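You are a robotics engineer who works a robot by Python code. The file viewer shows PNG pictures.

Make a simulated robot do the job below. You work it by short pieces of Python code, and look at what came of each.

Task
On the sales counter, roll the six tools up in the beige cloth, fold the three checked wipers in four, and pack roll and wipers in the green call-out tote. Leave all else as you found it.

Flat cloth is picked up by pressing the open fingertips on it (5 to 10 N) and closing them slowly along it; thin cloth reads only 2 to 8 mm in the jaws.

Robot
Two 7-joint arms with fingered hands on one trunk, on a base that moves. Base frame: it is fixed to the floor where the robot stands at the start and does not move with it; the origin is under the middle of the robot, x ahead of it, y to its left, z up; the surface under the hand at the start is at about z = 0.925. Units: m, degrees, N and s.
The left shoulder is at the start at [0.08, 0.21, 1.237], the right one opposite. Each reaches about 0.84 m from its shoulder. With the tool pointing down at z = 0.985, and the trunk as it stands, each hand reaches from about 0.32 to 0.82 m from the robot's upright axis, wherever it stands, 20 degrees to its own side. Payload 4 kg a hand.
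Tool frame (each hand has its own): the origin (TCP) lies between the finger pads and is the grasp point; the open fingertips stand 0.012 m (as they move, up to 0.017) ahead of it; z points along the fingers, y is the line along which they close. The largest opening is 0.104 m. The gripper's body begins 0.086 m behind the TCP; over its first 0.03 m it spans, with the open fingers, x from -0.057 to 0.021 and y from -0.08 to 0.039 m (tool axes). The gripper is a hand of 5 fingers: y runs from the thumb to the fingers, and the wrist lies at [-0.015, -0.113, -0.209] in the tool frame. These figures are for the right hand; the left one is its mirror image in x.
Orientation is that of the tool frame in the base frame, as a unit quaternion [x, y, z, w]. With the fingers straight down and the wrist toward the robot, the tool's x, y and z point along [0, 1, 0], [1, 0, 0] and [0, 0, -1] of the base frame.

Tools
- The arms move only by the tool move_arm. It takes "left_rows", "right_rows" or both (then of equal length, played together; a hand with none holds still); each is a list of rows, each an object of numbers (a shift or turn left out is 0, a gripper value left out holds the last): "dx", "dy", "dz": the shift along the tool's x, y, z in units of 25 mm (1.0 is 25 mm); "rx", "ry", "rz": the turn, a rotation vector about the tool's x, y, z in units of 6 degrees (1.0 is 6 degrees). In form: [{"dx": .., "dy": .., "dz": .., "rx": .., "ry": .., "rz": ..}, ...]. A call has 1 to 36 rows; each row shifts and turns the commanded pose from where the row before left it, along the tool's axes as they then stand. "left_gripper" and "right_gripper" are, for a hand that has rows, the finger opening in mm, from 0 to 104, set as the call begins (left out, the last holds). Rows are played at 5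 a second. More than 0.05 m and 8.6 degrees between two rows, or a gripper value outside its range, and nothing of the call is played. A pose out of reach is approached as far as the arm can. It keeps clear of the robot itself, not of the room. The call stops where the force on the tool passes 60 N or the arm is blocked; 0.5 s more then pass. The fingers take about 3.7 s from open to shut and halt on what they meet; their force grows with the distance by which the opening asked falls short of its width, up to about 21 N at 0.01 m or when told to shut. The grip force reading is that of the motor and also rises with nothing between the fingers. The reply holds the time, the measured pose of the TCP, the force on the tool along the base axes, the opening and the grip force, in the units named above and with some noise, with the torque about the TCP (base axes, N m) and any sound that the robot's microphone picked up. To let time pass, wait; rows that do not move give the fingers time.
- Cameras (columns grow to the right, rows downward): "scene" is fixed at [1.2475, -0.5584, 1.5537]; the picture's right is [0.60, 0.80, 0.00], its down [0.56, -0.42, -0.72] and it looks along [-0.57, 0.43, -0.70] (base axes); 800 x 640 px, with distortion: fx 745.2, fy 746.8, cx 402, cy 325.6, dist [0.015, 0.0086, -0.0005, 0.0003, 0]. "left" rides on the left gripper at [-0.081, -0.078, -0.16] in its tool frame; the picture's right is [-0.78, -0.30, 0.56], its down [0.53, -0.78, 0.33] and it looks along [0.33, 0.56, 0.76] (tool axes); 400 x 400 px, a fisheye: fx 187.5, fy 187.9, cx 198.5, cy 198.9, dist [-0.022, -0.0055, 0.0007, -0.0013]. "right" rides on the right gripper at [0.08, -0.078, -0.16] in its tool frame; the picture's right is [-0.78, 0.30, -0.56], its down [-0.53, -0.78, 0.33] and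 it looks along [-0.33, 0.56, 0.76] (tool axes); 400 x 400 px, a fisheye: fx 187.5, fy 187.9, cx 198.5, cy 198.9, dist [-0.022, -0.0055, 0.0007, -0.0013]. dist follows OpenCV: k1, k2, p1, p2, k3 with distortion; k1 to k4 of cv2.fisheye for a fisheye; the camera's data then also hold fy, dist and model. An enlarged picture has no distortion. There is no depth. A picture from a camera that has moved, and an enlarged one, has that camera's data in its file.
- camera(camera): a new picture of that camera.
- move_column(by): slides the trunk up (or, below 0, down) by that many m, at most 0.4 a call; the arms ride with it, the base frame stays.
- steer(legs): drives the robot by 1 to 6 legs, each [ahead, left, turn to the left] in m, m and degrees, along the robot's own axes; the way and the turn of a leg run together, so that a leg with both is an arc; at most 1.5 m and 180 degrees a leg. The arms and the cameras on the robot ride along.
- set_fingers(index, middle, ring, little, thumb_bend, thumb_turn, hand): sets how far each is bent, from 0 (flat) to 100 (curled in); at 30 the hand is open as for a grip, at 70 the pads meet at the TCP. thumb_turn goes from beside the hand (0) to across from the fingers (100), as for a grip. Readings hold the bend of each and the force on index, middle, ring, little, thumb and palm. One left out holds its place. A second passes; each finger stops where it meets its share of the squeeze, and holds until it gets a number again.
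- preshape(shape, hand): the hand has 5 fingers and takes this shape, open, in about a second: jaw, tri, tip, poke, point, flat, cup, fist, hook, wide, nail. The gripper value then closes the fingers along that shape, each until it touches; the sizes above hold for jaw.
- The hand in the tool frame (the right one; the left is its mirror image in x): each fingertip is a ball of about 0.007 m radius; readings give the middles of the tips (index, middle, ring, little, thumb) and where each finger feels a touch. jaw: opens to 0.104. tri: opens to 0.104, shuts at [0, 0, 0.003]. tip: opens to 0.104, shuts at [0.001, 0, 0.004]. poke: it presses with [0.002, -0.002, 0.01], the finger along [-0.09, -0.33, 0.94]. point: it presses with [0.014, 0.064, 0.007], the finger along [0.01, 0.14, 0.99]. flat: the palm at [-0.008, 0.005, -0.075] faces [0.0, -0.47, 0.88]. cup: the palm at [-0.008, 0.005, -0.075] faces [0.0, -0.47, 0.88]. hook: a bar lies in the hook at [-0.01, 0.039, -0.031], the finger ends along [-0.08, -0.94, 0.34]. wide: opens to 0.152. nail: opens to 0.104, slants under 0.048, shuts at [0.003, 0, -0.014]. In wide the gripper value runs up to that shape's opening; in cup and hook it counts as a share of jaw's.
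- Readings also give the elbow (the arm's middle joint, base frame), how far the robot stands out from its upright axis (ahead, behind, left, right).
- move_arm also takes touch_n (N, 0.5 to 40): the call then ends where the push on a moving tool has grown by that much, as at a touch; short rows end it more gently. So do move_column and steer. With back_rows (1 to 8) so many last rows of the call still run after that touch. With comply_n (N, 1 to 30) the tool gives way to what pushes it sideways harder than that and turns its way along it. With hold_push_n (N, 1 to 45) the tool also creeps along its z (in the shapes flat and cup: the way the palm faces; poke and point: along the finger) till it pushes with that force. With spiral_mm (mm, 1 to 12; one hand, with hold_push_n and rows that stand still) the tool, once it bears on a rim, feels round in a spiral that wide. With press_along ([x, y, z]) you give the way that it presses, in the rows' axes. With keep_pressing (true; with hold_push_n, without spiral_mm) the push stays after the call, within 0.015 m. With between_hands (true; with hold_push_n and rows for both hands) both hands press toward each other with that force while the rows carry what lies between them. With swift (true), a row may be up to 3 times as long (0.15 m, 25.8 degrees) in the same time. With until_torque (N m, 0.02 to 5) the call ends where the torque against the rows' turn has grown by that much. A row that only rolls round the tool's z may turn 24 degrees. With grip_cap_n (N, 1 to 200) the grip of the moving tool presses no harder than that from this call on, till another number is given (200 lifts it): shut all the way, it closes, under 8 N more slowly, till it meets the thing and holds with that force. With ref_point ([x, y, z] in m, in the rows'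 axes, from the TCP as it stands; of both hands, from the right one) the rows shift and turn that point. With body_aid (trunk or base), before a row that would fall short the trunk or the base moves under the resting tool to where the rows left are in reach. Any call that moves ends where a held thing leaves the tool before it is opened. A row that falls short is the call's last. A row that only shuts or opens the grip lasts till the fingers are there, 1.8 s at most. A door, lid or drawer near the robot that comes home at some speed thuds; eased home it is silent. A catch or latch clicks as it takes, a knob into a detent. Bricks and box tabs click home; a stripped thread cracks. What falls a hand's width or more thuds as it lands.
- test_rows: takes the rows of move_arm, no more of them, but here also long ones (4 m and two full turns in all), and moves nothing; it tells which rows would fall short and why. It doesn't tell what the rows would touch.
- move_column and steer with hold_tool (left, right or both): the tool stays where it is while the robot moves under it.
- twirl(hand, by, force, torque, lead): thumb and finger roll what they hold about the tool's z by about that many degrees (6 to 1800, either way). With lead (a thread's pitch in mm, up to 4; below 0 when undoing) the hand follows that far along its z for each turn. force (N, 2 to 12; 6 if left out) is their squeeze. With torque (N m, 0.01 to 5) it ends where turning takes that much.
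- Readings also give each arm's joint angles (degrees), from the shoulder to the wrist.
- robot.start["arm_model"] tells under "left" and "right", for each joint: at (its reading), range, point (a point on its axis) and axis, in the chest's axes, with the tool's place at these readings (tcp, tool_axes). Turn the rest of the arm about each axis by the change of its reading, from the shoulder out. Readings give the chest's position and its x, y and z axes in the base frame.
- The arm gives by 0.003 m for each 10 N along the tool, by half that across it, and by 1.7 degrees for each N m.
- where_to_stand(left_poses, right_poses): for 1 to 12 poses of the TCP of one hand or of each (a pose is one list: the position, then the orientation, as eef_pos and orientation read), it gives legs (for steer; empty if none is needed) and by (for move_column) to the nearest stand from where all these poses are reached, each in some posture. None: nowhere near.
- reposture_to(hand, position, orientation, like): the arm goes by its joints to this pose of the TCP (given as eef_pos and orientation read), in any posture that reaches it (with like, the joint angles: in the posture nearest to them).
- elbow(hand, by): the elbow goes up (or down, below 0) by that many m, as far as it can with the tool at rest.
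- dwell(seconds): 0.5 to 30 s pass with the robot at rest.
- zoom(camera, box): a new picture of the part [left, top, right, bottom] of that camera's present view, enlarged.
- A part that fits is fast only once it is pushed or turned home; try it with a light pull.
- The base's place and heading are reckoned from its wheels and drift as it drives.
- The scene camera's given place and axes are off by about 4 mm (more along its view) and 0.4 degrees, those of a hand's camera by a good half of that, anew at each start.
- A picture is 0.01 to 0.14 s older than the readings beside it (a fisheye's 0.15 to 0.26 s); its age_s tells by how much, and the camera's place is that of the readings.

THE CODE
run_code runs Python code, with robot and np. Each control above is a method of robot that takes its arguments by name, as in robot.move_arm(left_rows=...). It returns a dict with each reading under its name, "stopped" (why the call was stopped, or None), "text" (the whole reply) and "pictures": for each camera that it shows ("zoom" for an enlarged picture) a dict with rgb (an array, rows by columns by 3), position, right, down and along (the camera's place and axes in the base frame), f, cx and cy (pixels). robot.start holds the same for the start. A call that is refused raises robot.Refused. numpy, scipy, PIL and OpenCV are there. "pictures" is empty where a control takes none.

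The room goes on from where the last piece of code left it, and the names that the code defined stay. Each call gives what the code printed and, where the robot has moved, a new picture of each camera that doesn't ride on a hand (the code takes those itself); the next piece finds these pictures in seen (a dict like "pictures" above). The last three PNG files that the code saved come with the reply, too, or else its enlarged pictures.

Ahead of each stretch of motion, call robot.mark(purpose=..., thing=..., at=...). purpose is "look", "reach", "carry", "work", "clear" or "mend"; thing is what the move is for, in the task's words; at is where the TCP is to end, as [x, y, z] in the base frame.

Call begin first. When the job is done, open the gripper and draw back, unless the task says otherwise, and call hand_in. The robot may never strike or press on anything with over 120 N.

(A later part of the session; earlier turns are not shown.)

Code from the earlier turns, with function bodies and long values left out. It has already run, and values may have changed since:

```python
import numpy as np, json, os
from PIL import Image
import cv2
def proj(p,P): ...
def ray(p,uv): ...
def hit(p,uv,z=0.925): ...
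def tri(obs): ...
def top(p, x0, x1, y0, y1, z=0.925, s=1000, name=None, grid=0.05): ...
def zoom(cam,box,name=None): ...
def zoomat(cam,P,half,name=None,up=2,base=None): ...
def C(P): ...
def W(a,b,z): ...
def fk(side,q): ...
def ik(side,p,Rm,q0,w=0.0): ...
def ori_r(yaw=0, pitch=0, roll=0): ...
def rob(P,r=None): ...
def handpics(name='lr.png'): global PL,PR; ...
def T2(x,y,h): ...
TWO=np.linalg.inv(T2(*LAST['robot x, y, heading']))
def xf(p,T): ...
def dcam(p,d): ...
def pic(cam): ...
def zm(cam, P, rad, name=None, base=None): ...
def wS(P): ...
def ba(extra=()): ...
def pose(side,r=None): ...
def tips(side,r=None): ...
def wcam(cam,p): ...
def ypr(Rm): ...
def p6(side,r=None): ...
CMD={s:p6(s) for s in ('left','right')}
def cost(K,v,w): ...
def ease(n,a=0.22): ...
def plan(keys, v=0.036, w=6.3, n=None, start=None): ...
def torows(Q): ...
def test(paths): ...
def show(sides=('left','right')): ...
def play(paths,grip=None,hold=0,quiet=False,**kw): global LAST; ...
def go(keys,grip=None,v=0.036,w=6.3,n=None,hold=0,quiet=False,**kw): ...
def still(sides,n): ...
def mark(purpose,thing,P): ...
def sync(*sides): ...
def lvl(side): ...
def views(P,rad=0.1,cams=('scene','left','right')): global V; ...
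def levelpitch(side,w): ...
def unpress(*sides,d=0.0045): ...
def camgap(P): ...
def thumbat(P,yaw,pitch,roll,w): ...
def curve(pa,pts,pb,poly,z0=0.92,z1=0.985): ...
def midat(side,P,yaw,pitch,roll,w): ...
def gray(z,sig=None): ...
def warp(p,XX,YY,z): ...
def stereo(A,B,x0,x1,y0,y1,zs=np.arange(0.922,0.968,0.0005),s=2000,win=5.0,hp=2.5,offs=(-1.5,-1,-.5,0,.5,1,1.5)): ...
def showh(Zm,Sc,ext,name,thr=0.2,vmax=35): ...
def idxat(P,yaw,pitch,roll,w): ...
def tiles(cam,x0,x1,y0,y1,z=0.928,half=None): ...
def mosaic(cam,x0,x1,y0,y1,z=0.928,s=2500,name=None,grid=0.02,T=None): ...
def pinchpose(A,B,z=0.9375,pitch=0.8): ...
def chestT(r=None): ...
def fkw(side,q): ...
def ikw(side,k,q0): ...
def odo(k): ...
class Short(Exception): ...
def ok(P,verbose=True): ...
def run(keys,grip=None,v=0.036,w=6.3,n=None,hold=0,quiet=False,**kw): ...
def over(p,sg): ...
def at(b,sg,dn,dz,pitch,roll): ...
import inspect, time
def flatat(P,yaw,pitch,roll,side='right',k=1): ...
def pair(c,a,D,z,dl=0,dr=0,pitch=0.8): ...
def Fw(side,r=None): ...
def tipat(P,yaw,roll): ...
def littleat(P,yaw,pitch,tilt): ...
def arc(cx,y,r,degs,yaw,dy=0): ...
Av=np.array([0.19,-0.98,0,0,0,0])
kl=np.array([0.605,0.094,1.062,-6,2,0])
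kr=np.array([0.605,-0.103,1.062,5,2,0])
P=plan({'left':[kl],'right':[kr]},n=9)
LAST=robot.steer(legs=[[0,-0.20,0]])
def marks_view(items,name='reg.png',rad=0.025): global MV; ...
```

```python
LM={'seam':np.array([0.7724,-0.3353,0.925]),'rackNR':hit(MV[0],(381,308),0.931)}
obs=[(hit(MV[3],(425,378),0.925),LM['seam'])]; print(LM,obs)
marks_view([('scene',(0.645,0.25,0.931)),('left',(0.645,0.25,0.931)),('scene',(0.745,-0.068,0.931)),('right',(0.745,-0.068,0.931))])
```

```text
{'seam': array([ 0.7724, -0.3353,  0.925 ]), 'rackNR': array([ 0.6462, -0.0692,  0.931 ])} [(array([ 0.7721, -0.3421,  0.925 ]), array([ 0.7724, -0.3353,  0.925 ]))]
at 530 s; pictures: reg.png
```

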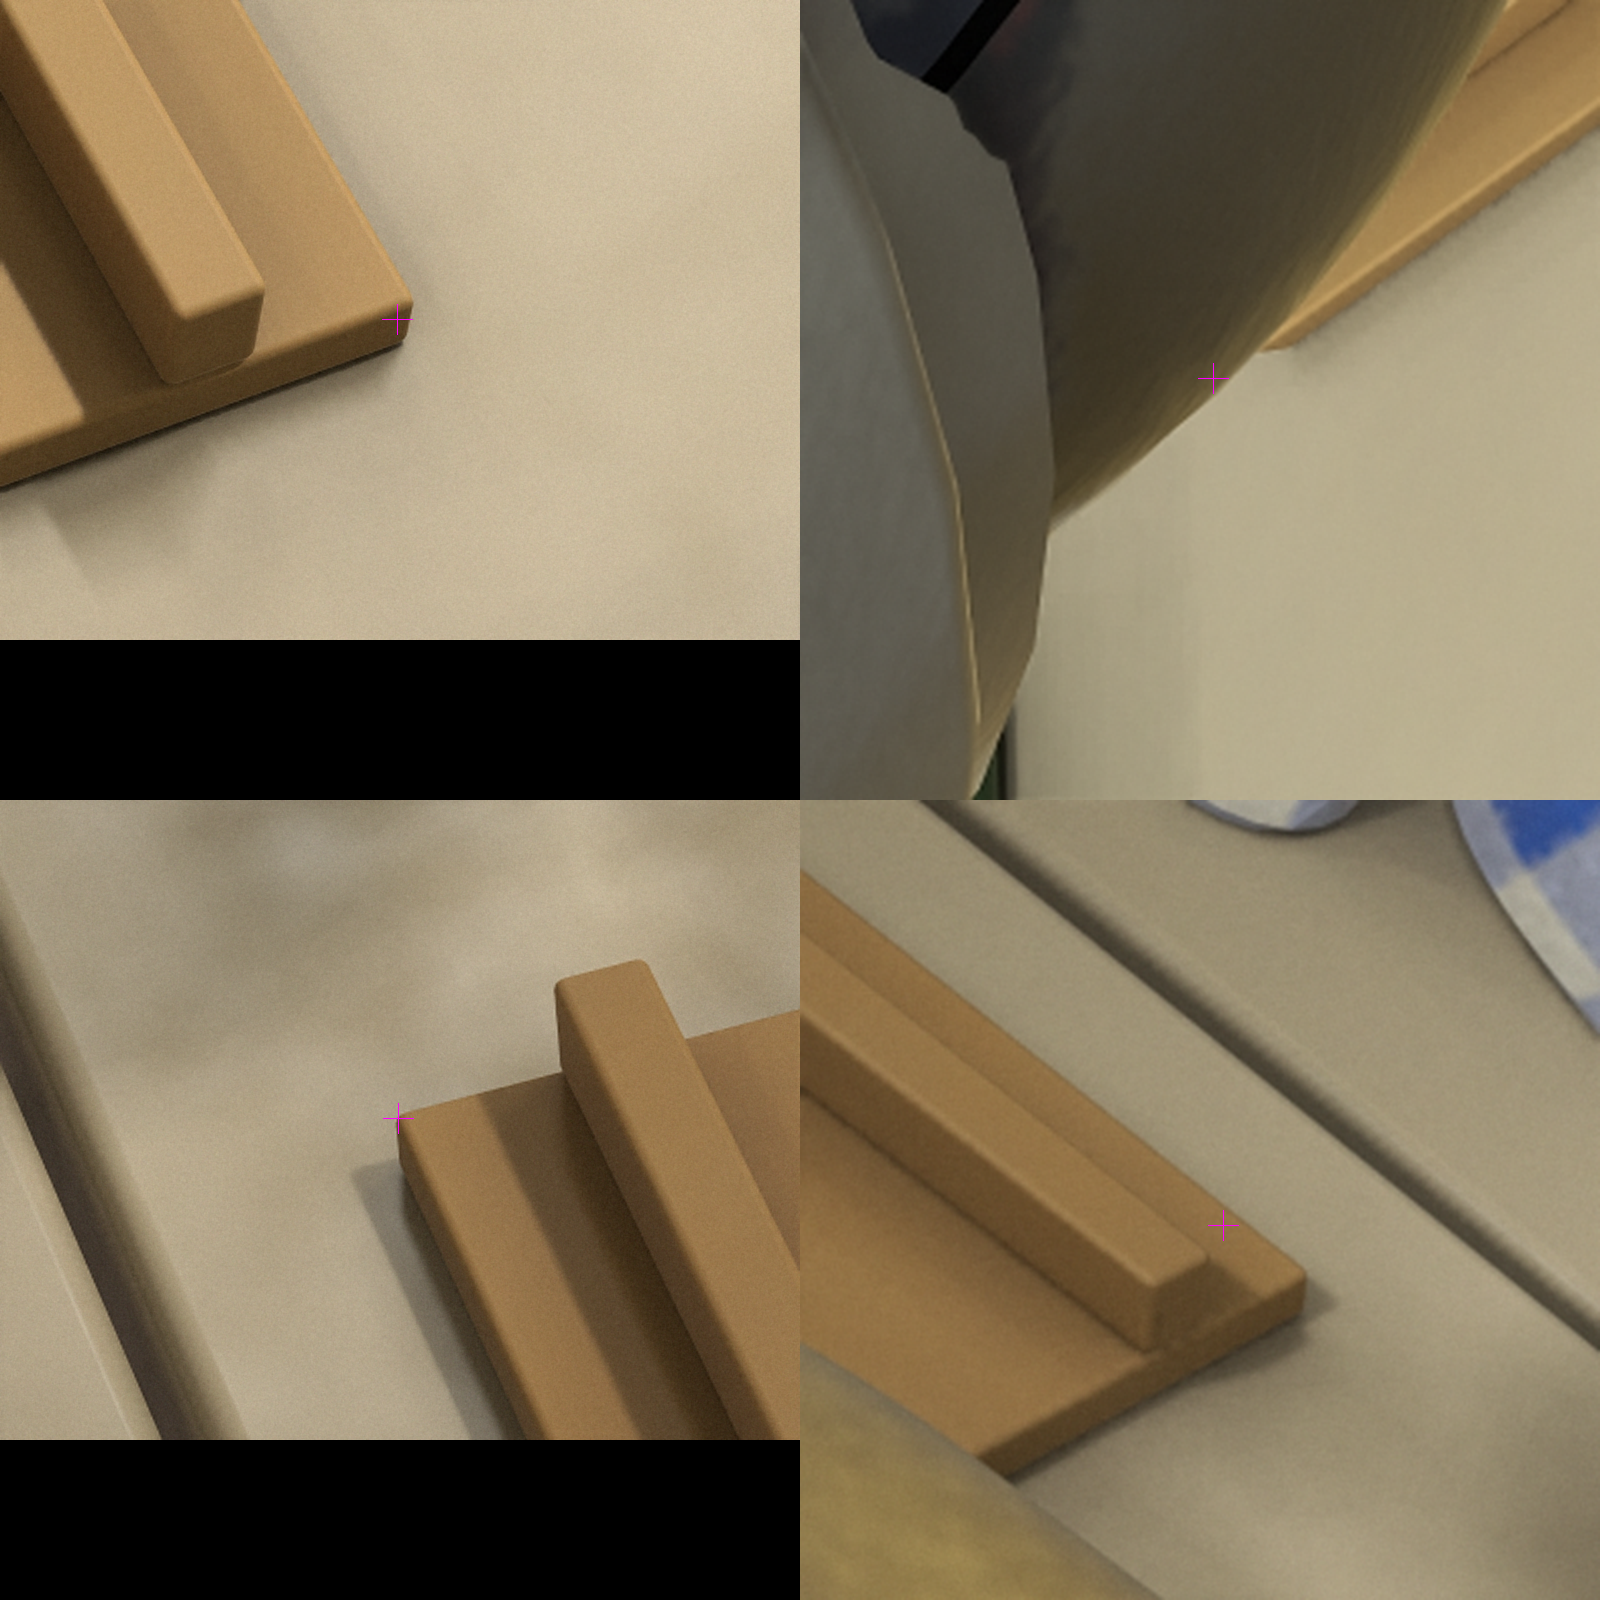

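```python
LM['rackNL']=hit(MV[0],(412,300),0.931); LM['rackNLb']=hit(MV[0],(403,342),0.925); LM['rackFR']=hit(MV[2],(398,316),0.931)
obs+=[(hit(MV[1],(490,348),0.925),LM['rackNLb']),(hit(MV[3],(505,473),0.931),LM['rackFR'])]
def register(obs,rot=True):
    global TWO
    A_=np.array([o[0][:2] for o in obs]); B_=np.array([o[1][:2] for o in obs]); a=A_-A_.mean(0); b=B_-B_.mean(0)
    th=np.arctan2((a[:,0]*b[:,1]-a[:,1]*b[:,0]).sum(),(a*b).sum()) if rot else 0.
    R2=np.array([[np.cos(th),-np.sin(th)],[np.sin(th),np.cos(th)]]); t=B_.mean(0)-R2@A_.mean(0)
    T=np.eye(4); T[:2,:2]=R2; T[:2,3]=t; TWO=T@TWO
    print('turn',np.degrees(th),'shift',B_.mean(0)-A_.mean(0),'res mm',np.round((A_@R2.T+t-B_)*1000,1).tolist())
    for s in CMD: CMD[s]=np.r_[(T@np.r_[CMD[s][:3],1])[:3],CMD[s][3]+np.degrees(th),CMD[s][4:]]
print(LM); register(obs); print(CMD)
Zs=zm('scene',(0.61,-0.2,1.0),0.12,'z1.png'); Zl=zm('left',(0.61,-0.2,1.0),0.075,'z2.png')
```

```text
{'seam': array([ 0.7724, -0.3353,  0.925 ]), 'rackNR': array([ 0.6462, -0.0692,  0.931 ]), 'rackNL': array([0.6431, 0.2489, 0.931 ]), 'rackNLb': array([0.6431, 0.2488, 0.925 ]), 'rackFR': array([ 0.745 , -0.0683,  0.931 ])}
turn 0.16567014499832383 shift [-0.0011  0.007 ] res mm [[-0.5, 0.4], [-0.3, -0.3], [0.9, -0.1]]
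{'left': array([ 0.6045, -0.1047,  1.0619, -5.9384,  1.8651, -0.0006]), 'right': array([ 0.6029, -0.3025,  1.0615,  4.938 ,  1.9502,  0.0612])}
at 530 s; pictures: z1.png, z2.png
```

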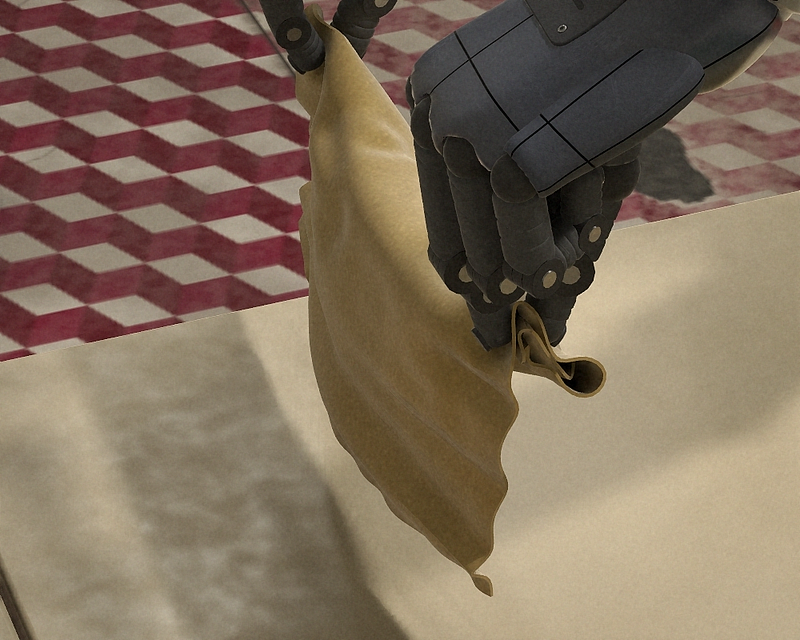

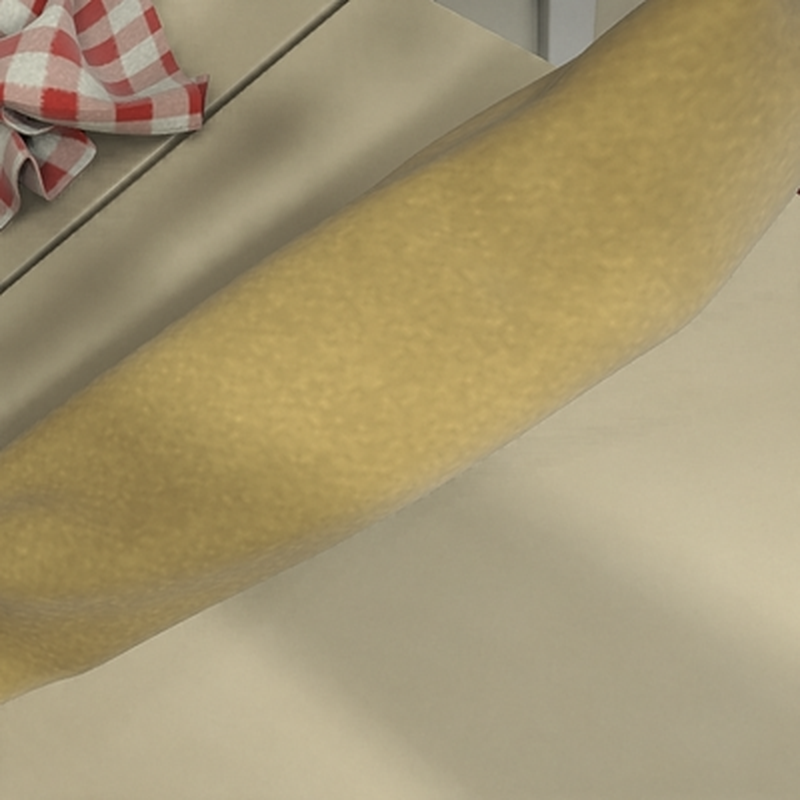

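```python
path=[(0.622,1.046,4),(0.648,1.018,7),(0.674,0.988,10),(0.694,0.962,13),(0.703,0.9465,15)]
ks_l=[np.array([x,-0.106,z,-6,p_,0]) for x,z,p_ in path]; ks_r=[np.array([x,-0.302,z,5,p_,0]) for x,z,p_ in path]
mark('work','roll the tools up in the beige cloth',ks_r[-1])
run({'left':ks_l,'right':ks_r},n=16,hold=1)
Zs=zm('scene',(0.68,-0.19,0.94),0.10,'z1.png'); Zl=zm('left',(0.66,-0.17,0.94),0.075,'z2.png'); Zr_=zm('right',(0.66,-0.24,0.94),0.075,'z3.png')
```

```text
left [ 0.7028 -0.1047  0.9467 -5.9892 15.126  -0.2039] err mm [-0.2  1.3  0.2] F [-0.2, 1.8, 2.0] open 0.0 grip 10.4 ff [0.0, 0.0, 0.0, 0.0, 0.0, 0.0] elbow [ 0.257 -0.165  1.067] q [-40.2, 57.5, 63.2, 66.6, -27.0, -49.8, -28.3]
right [ 0.703  -0.3008  0.9466  5.2121 14.7709 -0.0853] err mm [0.  1.2 0.1] F [0.2, -0.8, 1.8] open 0.0048 grip 9.8 ff [0.0, 0.0, 0.0, 0.0, 0.1, 0.1] elbow [ 0.288 -0.469  1.029] q [11.8, 49.2, -41.4, 66.2, 10.7, -56.6, 25.2]
  | left joints allow a turn about the tool's z of: [90.0, -90.0]
  | right joints allow a turn about the tool's z of: [90.0, -90.0]
at 534 s; pictures: scene, z1.png, z2.png, z3.png
```

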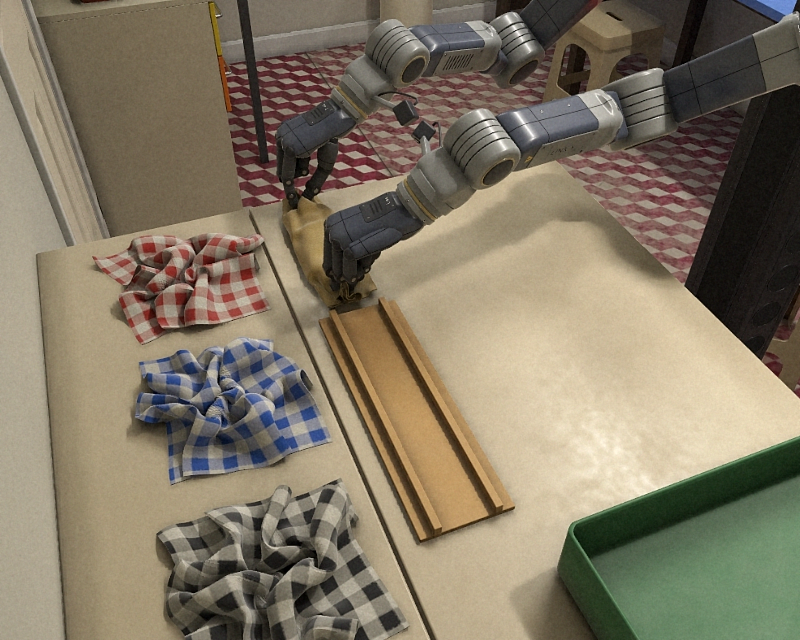

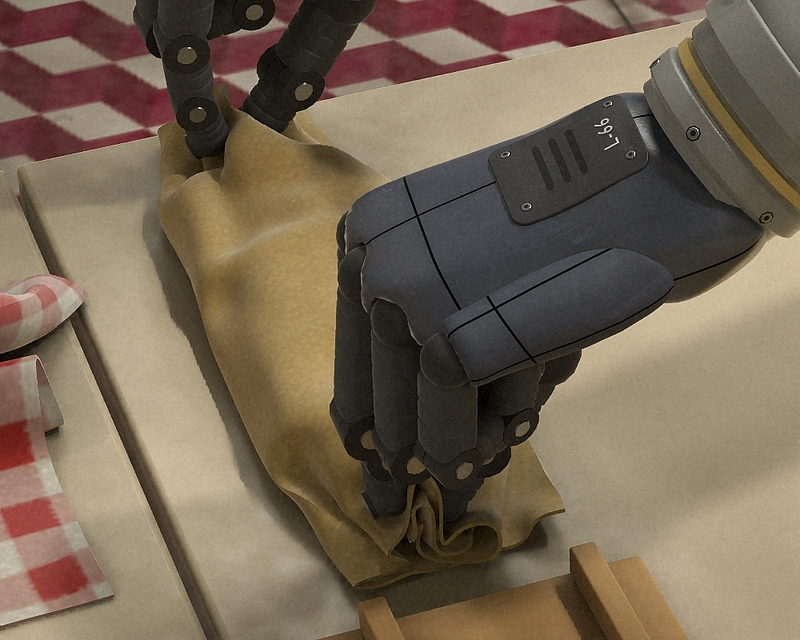

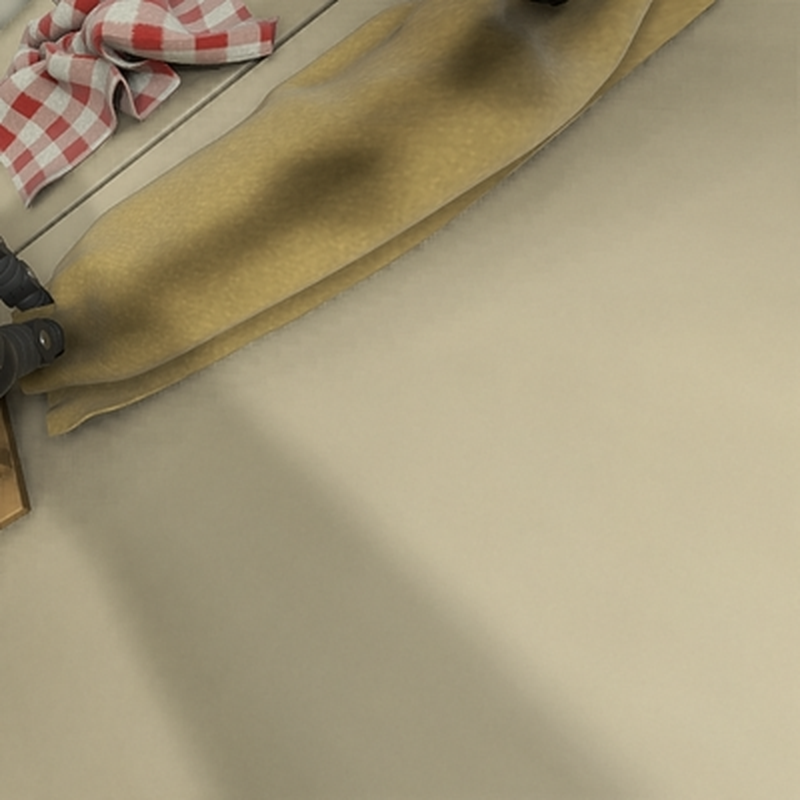

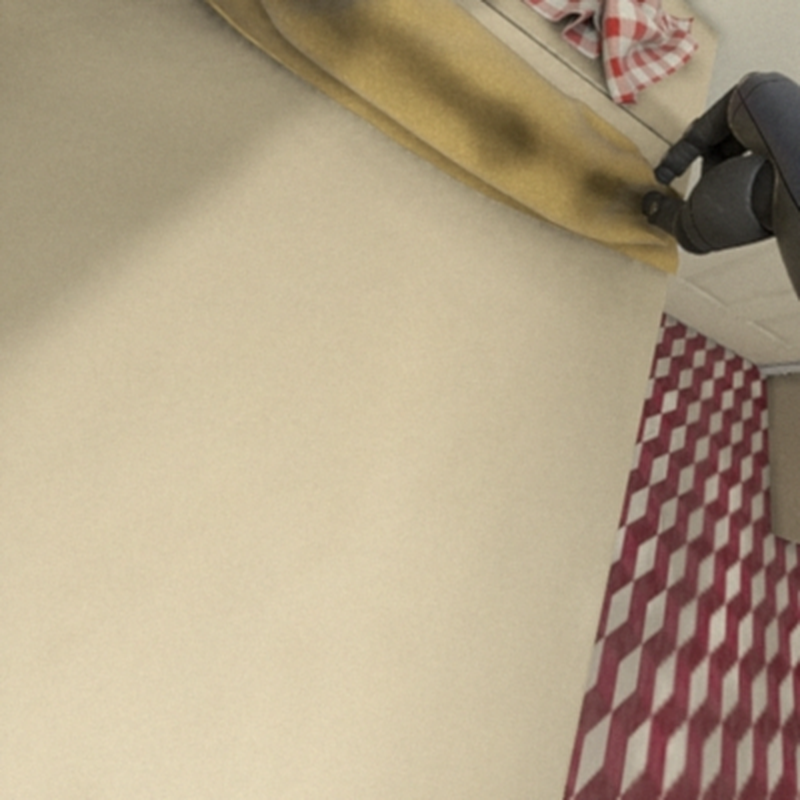

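```python
mark('clear','roll',(0.735,-0.30,1.0))
play(still(['left','right'],3),grip={'left':20,'right':22},quiet=True)
L0_,R0_=CMD['left'].copy(),CMD['right'].copy()
mark('reach','red checked wiper',(0.745,-0.295,0.995))
run({'left':[L0_+[-0.002,0.002,0.035,0,0,0],np.array([0.745,-0.09,0.995,-8,12,0])],'right':[R0_+[-0.002,-0.002,0.035,0,0,0],np.array([0.745,-0.295,0.995,8,12,0])]},n=7)
mosaic('scene',0.62,1.03,-0.36,-0.05,z=0.93,s=2800,name='m.png')
Zl=zm('left',(0.82,-0.16,0.93),0.08,'z2.png'); Zr_=zm('right',(0.82,-0.24,0.93),0.08,'z3.png')
```

```text
left [ 0.7444 -0.088   0.9956 -8.0818 12.0211  0.2574] err mm [-0.6  2.   0.6] F [0.1, 1.9, -0.9] open 0.0207 grip 0.0 ff [0.0, 0.0, 0.1, 0.0, 0.1, 0.0] elbow [ 0.31  -0.142  1.117] q [-29.7, 68.6, 59.2, 53.9, -33.1, -54.8, -28.2]
right [ 0.7445 -0.2936  0.9953  8.0144 12.0938 -0.1549] err mm [-0.5  1.4  0.3] F [-1.7, 0.9, -0.5] open 0.02 grip 0.1 ff [0.0, 0.0, 0.0, 0.0, 0.1, 0.0] elbow [ 0.333 -0.455  1.083] q [7.1, 62.4, -39.0, 52.5, 21.0, -58.0, 18.1]
  | left joints allow a turn about the tool's z of: [60.0, -70.0]
  | right joints allow a turn about the tool's z of: [70.0, -60.0]
at 537 s; pictures: scene, m.png, z2.png, z3.png
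```

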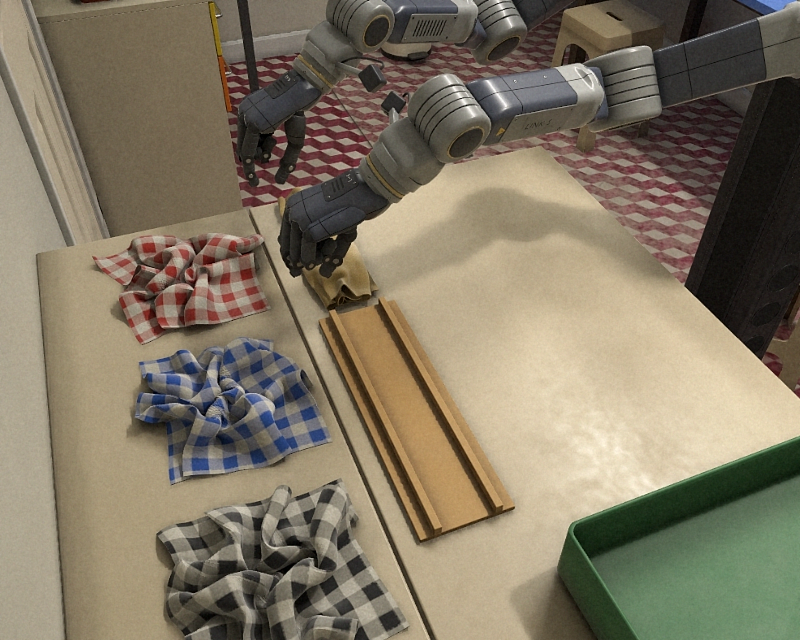

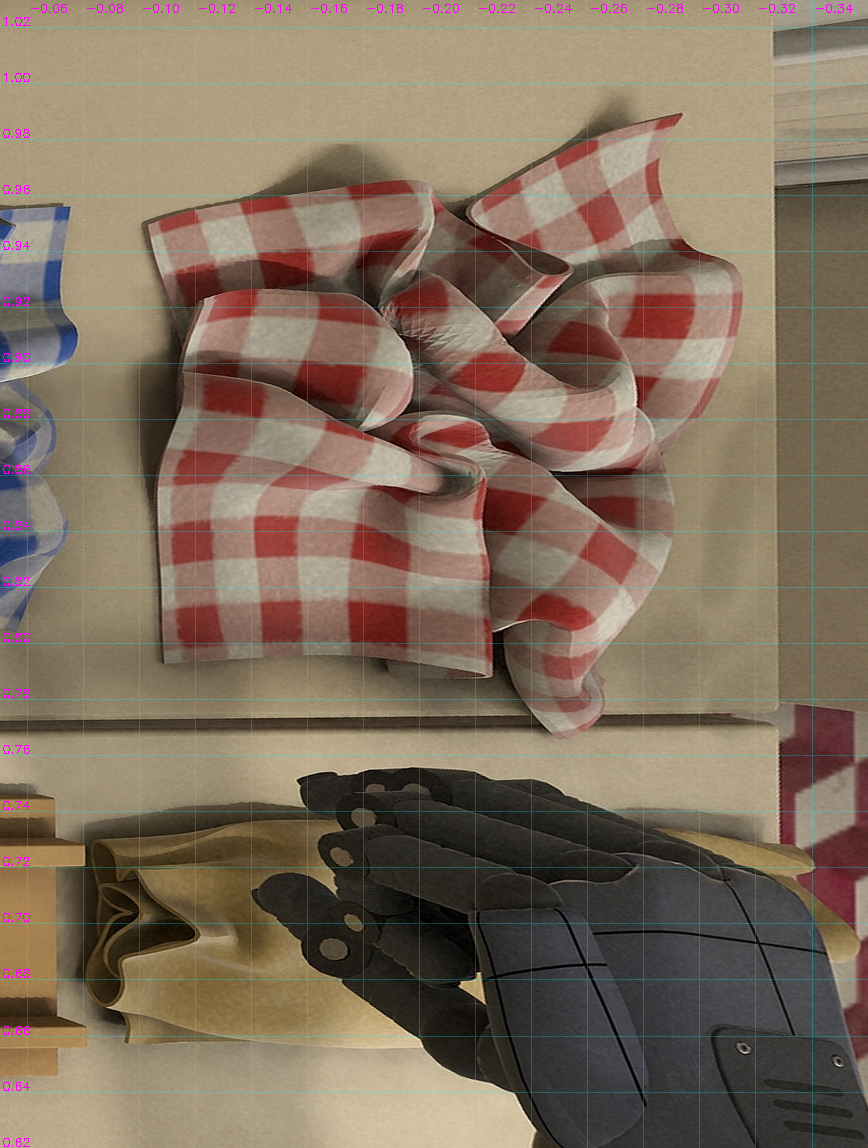

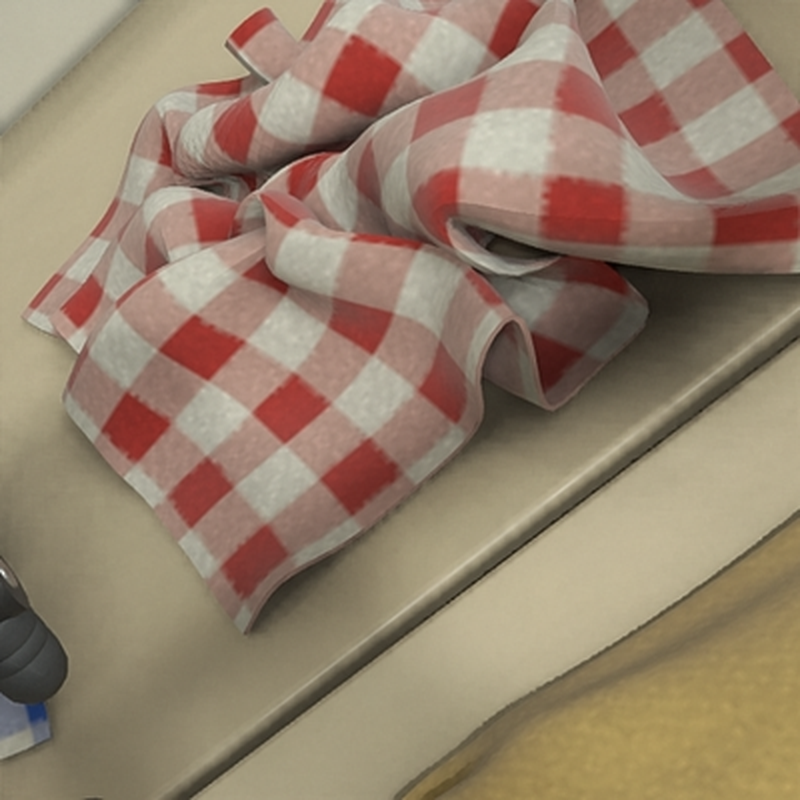

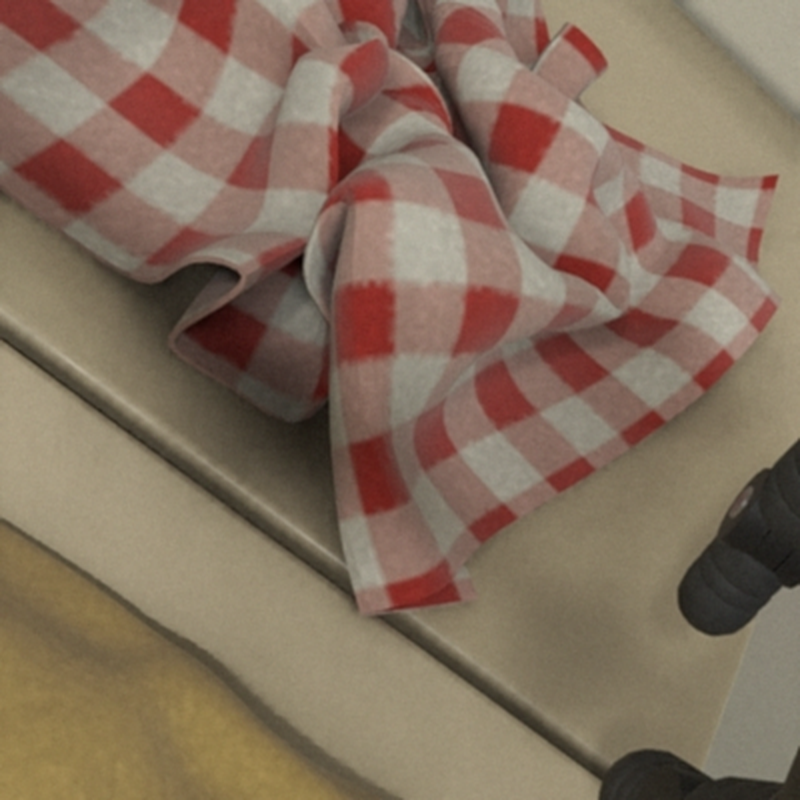

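```python
def multi(items,name='mv.png',cols=2):
    global MV
    MV=[]; ims=[]
    for cam,Pt,rad in items:
        z=zm(cam,Pt,rad); MV.append(z); a=z['rgb']
        b=np.zeros((800,800,3),np.uint8); b[:min(800,a.shape[0]),:min(800,a.shape[1])]=a[:800,:800]; ims.append(b)
    while len(ims)%cols: ims.append(np.zeros((800,800,3),np.uint8))
    Image.fromarray(np.vstack([np.hstack(ims[i:i+cols]) for i in range(0,len(ims),cols)])).save(name)
multi([('scene',(0.785,-0.25,0.935),0.035),('right',(0.785,-0.25,0.935),0.035),('left',(0.785,-0.25,0.935),0.035),('right',(0.80,-0.125,0.93),0.035)])
```

```text
at 537 s; pictures: mv.png
```

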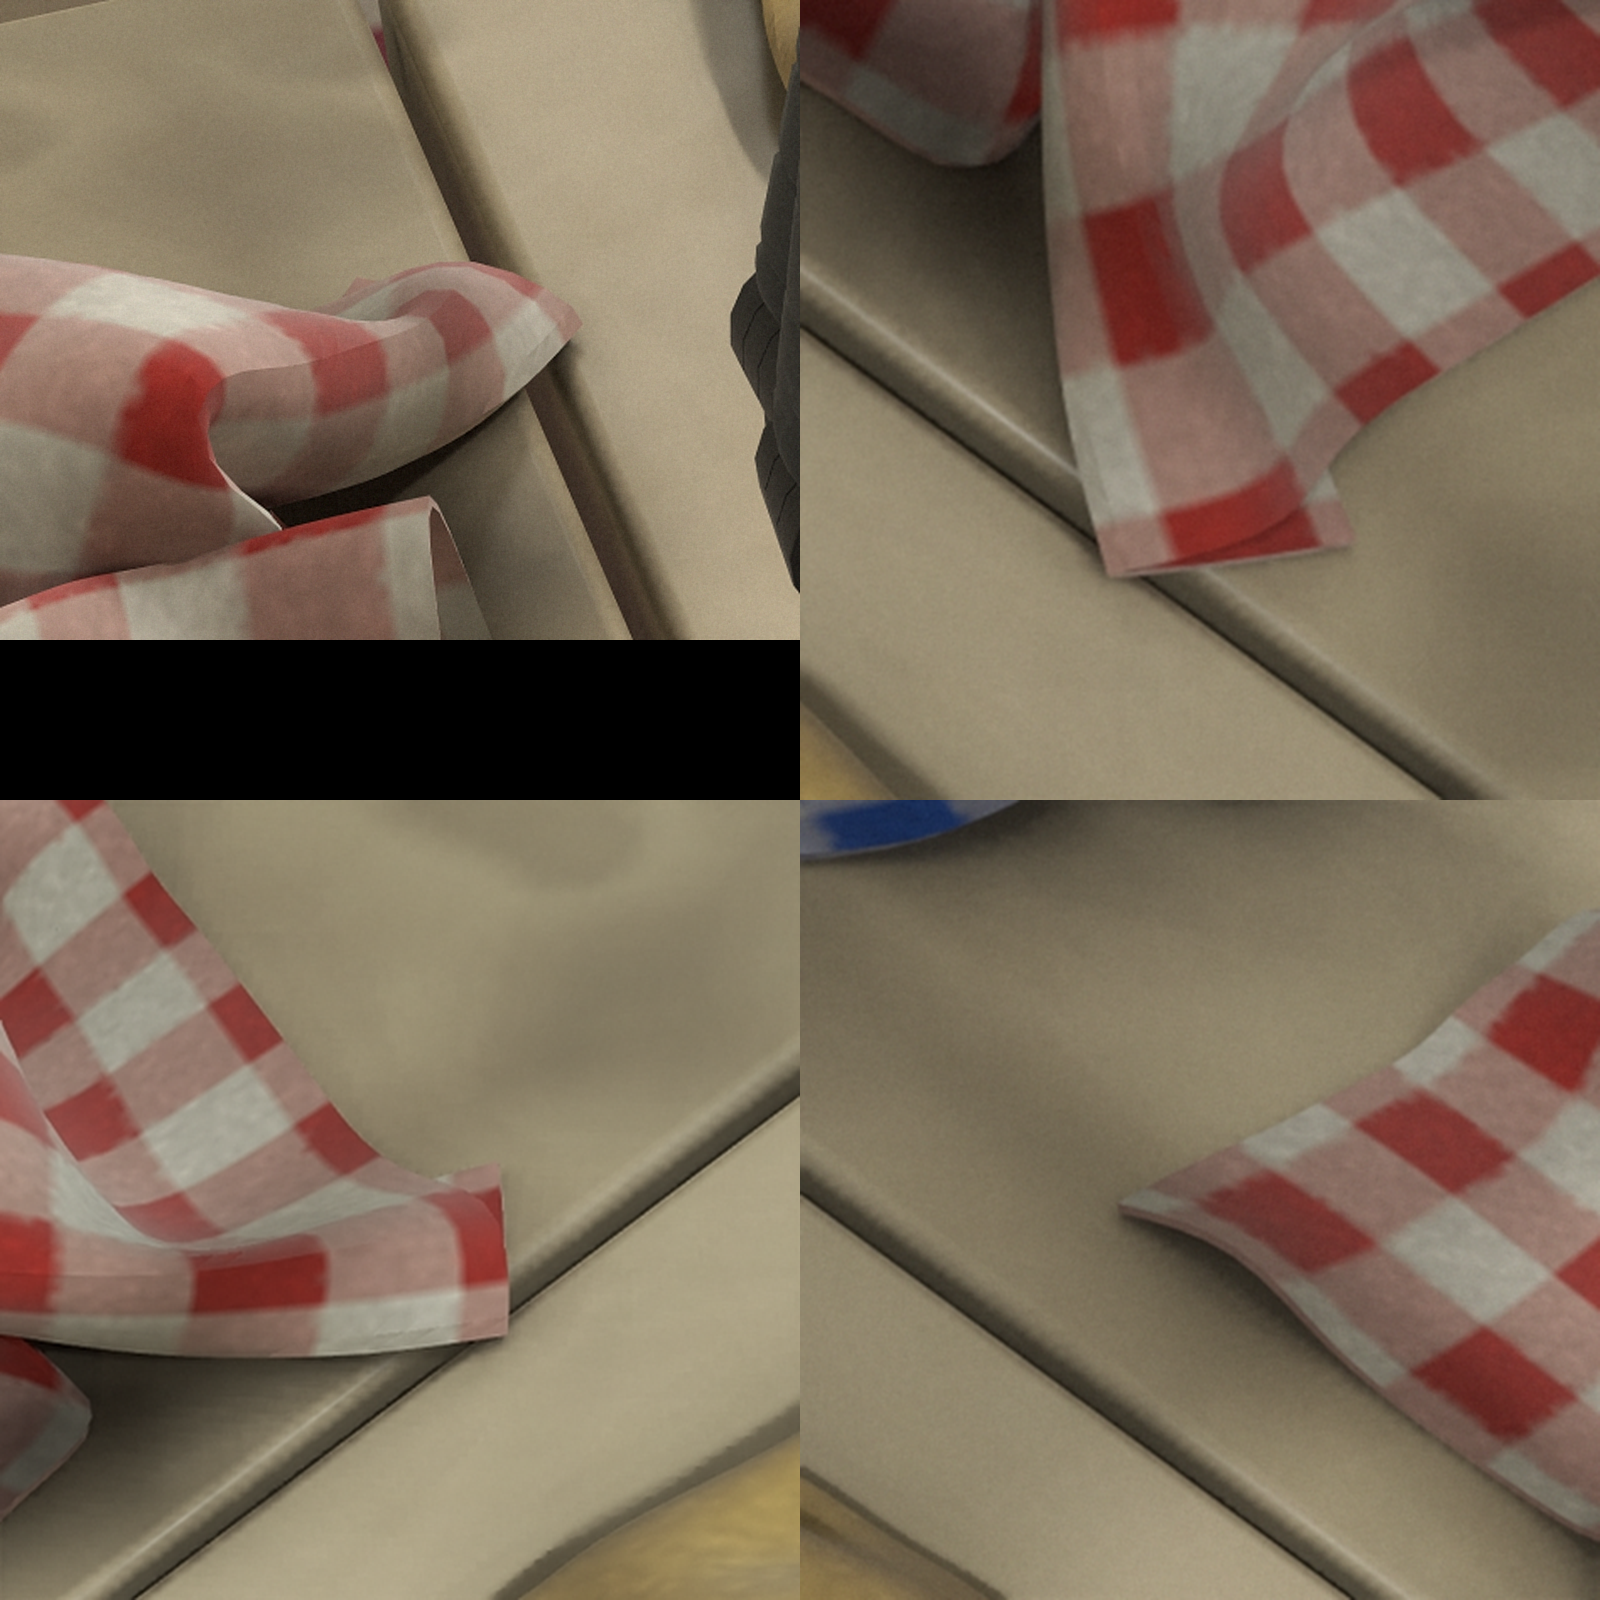

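```python
S_,R_,L_,R2_=MV
print('corner',tri([(S_,(582,323)),(R_,(308,575)),(L_,(507,535))]))
print('fold pt',tri([(R_,(552,545)),(L_,(498,365))]))
print('red cell',tri([(S_,(388,392)),(R_,(312,368)),(L_,(325,505))]))
print('ridge top',tri([(S_,(470,262)),(R_,(470,505)),(L_,(480,400))]))
print('left corner',tri([(R2_,(321,408)),(Zl,(247,634))]),hit(R2_,(440,460),0.93),hit(R2_,(600,620),0.928))
for X in (0.79,0.80,0.81,0.82,0.83):
    print(X,[ok(plan({'left':[(X,-0.118,0.939,yw,0,rl)]}),False) for yw,rl in ((0,0),(-10,0),(-20,-20))],[ok(plan({'right':[(X,-0.262,0.939,yw,0,rl)]}),False) for yw,rl in ((0,0),(15,0),(25,20))])
```

```text
corner (array([ 0.7654, -0.2523,  0.9278]), [7.971286186770146e-05, 0.0004203531270960324, 0.00045801001881622594])
fold pt (array([ 0.7856, -0.27  ,  0.9275]), [0.0001835586505405161, 0.00018355865054023998])
red cell (array([ 0.7859, -0.2438,  0.9283]), [0.0031076958410516703, 0.003150606958175897, 0.0023636300948515093])
ridge top (array([ 0.7764, -0.2597,  0.9354]), [0.0017025320384146815, 0.0009719102922136221, 0.0011273684805124945])
left corner (array([ 0.7916, -0.1135,  0.9278]), [0.0005456142252382679, 0.0005456142252383807]) [ 0.7955 -0.1261  0.93  ] [ 0.7927 -0.1515  0.928 ]
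0.79 [False, False, False] [False, False, False]
0.8 [False, False, False] [False, False, False]
0.81 [False, False, False] [False, False, False]
0.82 [False, False, False] [False, False, False]
0.83 [False, False, False] [False, False, False]
at 537 s; pictures: scene
```

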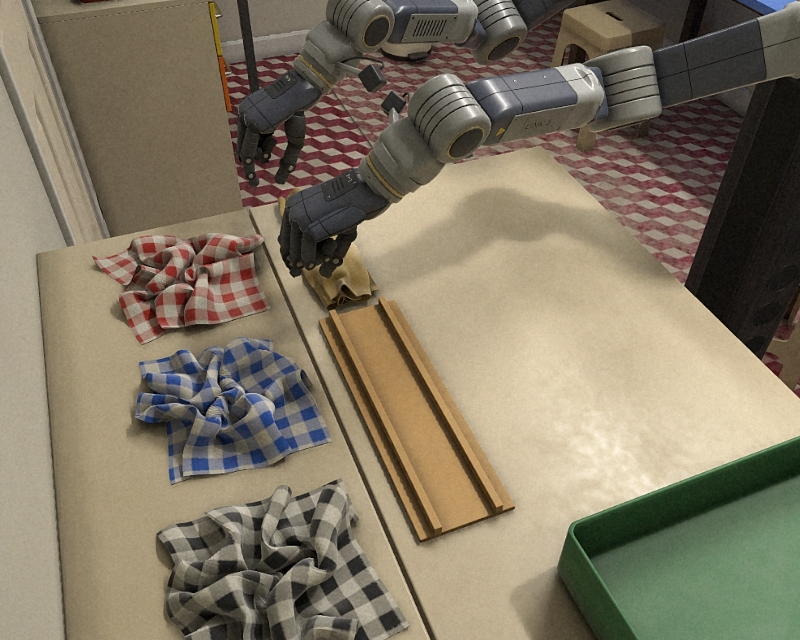

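```python
def maxX(side,Y,yaw,pitch,roll,z=0.939,lo=0.72,hi=0.95):
    for _ in range(6):
        m=(lo+hi)/2
        if ok(plan({side:[(m,Y,z,yaw,pitch,roll)]}),False): lo=m
        else: hi=m
    return round(lo,3)
for pit in (0,6,12,20,30):
    print(pit,'L',maxX('left',-0.118,-5,pit,0),maxX('left',0.0,0,pit,0),'R',maxX('right',-0.262,5,pit,0),maxX('right',-0.40,0,pit,0),'z+0.09',maxX('left',-0.118,-5,pit,0,z=1.03),maxX('right',-0.262,5,pit,0,z=1.03))
print('roll',maxX('left',-0.118,-30,0,-30),maxX('right',-0.262,30,0,30),maxX('left',-0.118,-45,0,-35),maxX('right',-0.262,60,0,40),maxX('right',-0.262,90,0,45))
print(chestT()[:3,3], TWO[:2,3])
```

```text
0 L 0.777 0.788 R 0.774 0.788 z+0.09 0.785 0.781
6 L 0.799 0.806 R 0.792 0.806 z+0.09 0.806 0.799
12 L 0.813 0.824 R 0.81 0.824 z+0.09 0.828 0.821
20 L 0.835 0.842 R 0.828 0.842 z+0.09 0.849 0.842
30 L 0.849 0.86 R 0.842 0.857 z+0.09 0.871 0.864
roll 0.72 0.72 0.72 0.72 0.72
[ 0.0033 -0.201   1.2356] [ 0.7019 -0.7921]
at 537 s; pictures: scene
```

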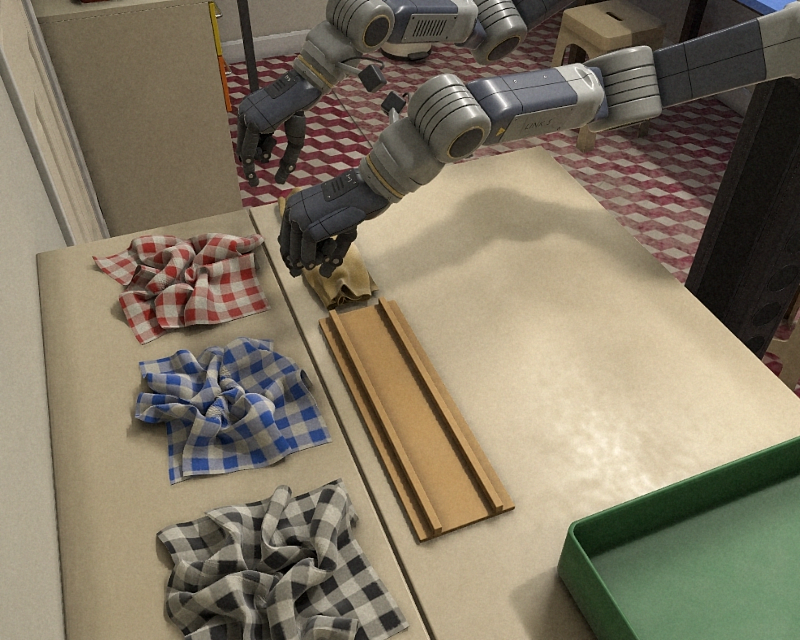

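```python
show()
m=mosaic('scene',0.25,1.08,-0.40,0.60,z=0.928,s=1300,name='a.png',grid=0.05)
Image.fromarray(pic('scene')['rgb']).save('b.png')
```

```text
left [ 0.7444 -0.088   0.9956 -8.0818 12.0211  0.2574] err mm [-0.6  2.   0.6] F [0.1, 1.9, -0.9] open 0.0207 grip 0.0 ff [0.0, 0.0, 0.1, 0.0, 0.1, 0.0] elbow [ 0.31  -0.142  1.117] q [-29.7, 68.6, 59.2, 53.9, -33.1, -54.8, -28.2]
right [ 0.7445 -0.2936  0.9953  8.0144 12.0938 -0.1549] err mm [-0.5  1.4  0.3] F [-1.7, 0.9, -0.5] open 0.02 grip 0.1 ff [0.0, 0.0, 0.0, 0.0, 0.1, 0.0] elbow [ 0.333 -0.455  1.083] q [7.1, 62.4, -39.0, 52.5, 21.0, -58.0, 18.1]
  | left joints allow a turn about the tool's z of: [60.0, -70.0]
  | right joints allow a turn about the tool's z of: [70.0, -60.0]
at 537 s; pictures: a.png, b.png
```

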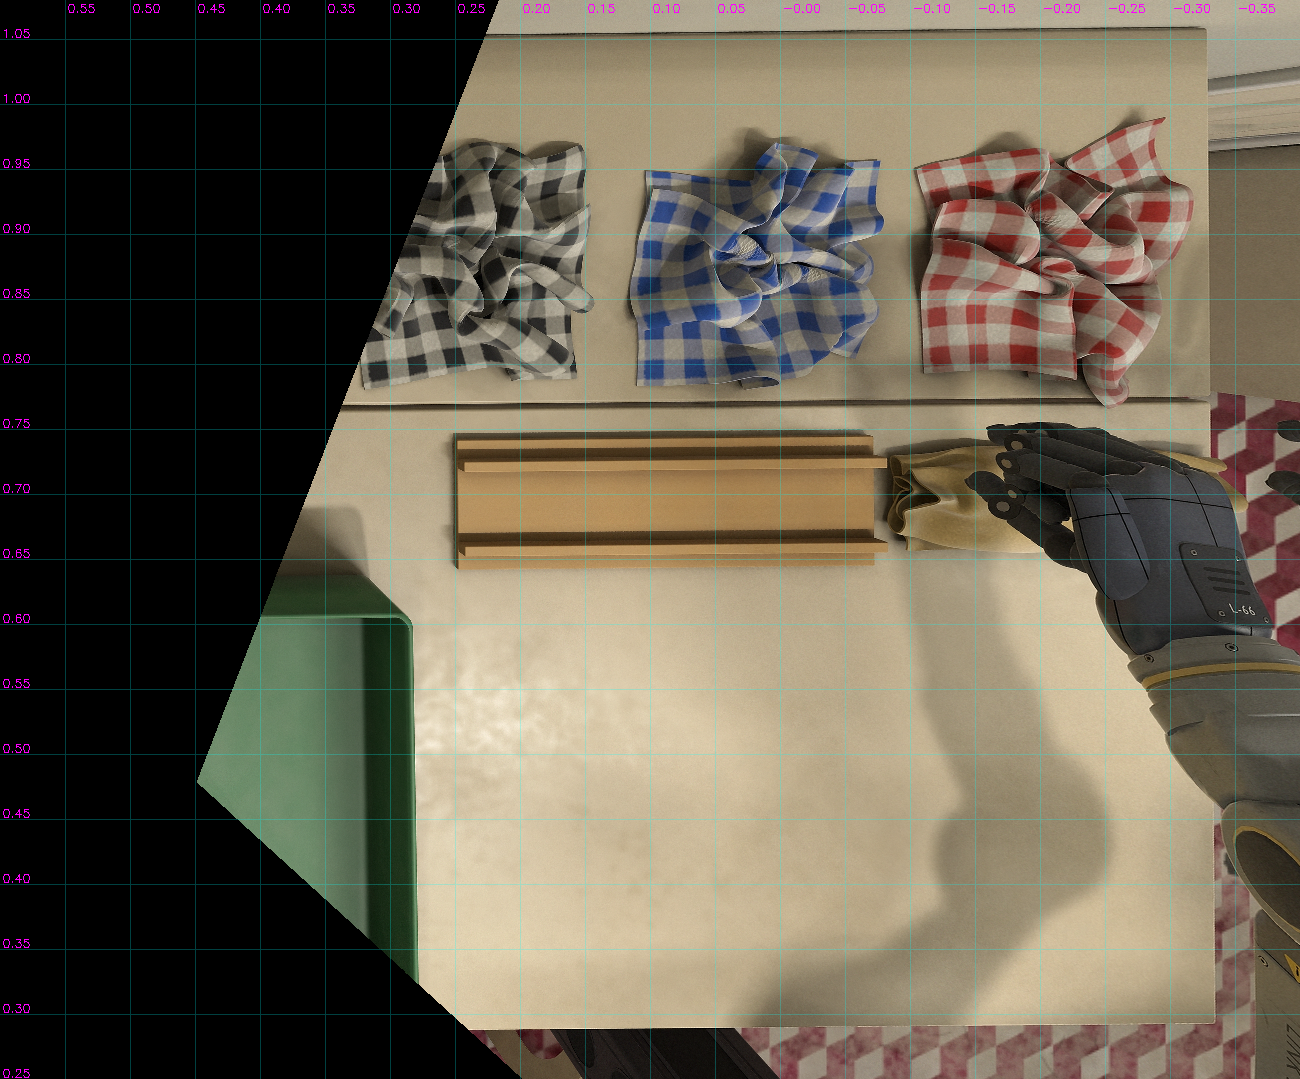

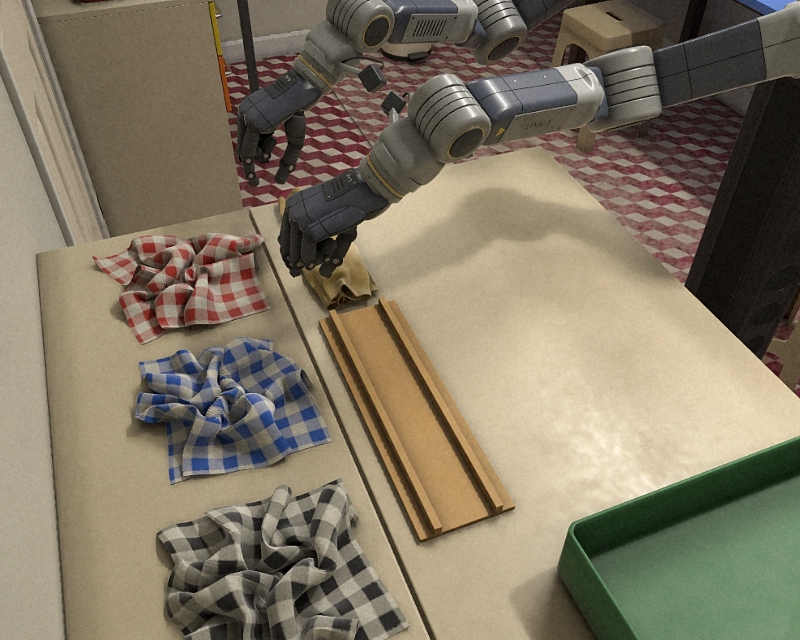

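```python
multi([('left',(0.81,-0.18,0.93),0.12),('right',(0.81,-0.18,0.93),0.12),('scene',(0.86,-0.2,0.93),0.15),('scene',(0.79,-0.24,0.93),0.05)])
m=mosaic('scene',0.74,1.02,-0.34,-0.08,z=0.928,s=4000,name='a.png',grid=0.02)
print(robot.start['text'][:3000])
```

```text
time_s: 0.0
left_eef_pos: [0.5366, 0.0643, 1.0671]
left_orientation: [0.707, 0.707, 0.0, 0.0]
left_contact_force: [0.0, 0.0, 0.0]
left_moment: [0.0, 0.0, 0.0]
left_opening: 0.1036
left_gripper_force: 0.1
left_shape: jaw
left_bend: [30.0, 30.0, 30.0, 30.0, 30.0, 97.0]
left_finger forces: [0.0, 0.1, 0.0, 0.0, 0.0, 0.1]
left_fingertips: [[-0.0059, 0.0586, 0.0032], [0.0106, 0.0599, 0.0043], [0.0281, 0.0608, -0.0006], [0.0431, 0.0563, -0.0187], [0.0003, -0.0587, 0.0024]]
left_joint angles: [-50.2, 56.4, 40.5, 97.3, -40.6, -98.0, -10.1]
left_elbow: [0.225, 0.016, 1.058]
right_eef_pos: [0.3861, -0.3552, 1.0362]
right_orientation: [0.706, 0.708, -0.001, -0.001]
right_contact_force: [0.0, 0.0, 0.0]
right_moment: [0.0, 0.0, 0.0]
right_opening: 0.1036
right_gripper_force: 0.1
right_shape: jaw
right_bend: [30.0, 30.0, 30.0, 30.0, 30.0, 97.0]
right_finger forces: [0.0, 0.0, 0.1, 0.1, 0.0, 0.0]
right_fingertips: [[0.0055, 0.0578, 0.003], [-0.0105, 0.0591, 0.0035], [-0.028, 0.0595, 0.0006], [-0.0437, 0.0572, -0.0188], [0.0007, -0.0585, 0.0019]]
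right_joint angles: [60.6, 32.8, -23.7, 123.6, 37.7, -115.2, -8.5]
right_elbow: [0.145, -0.342, 0.975]
trunk travel left (down, up): [-0.612, 0.228]
robot x, y, heading: [0.0006, 0.0, -0.2]
stands out: [0.61, 0.27, 0.3, 0.42]
chest position: [0.0027, -0.0015, 1.237]
chest axes: [[1.0, 0.0, -0.0022], [0.0, 1.0, 0.0012], [0.0022, -0.0012, 1.0]]
at 537 s; pictures: mv.png, a.png
```

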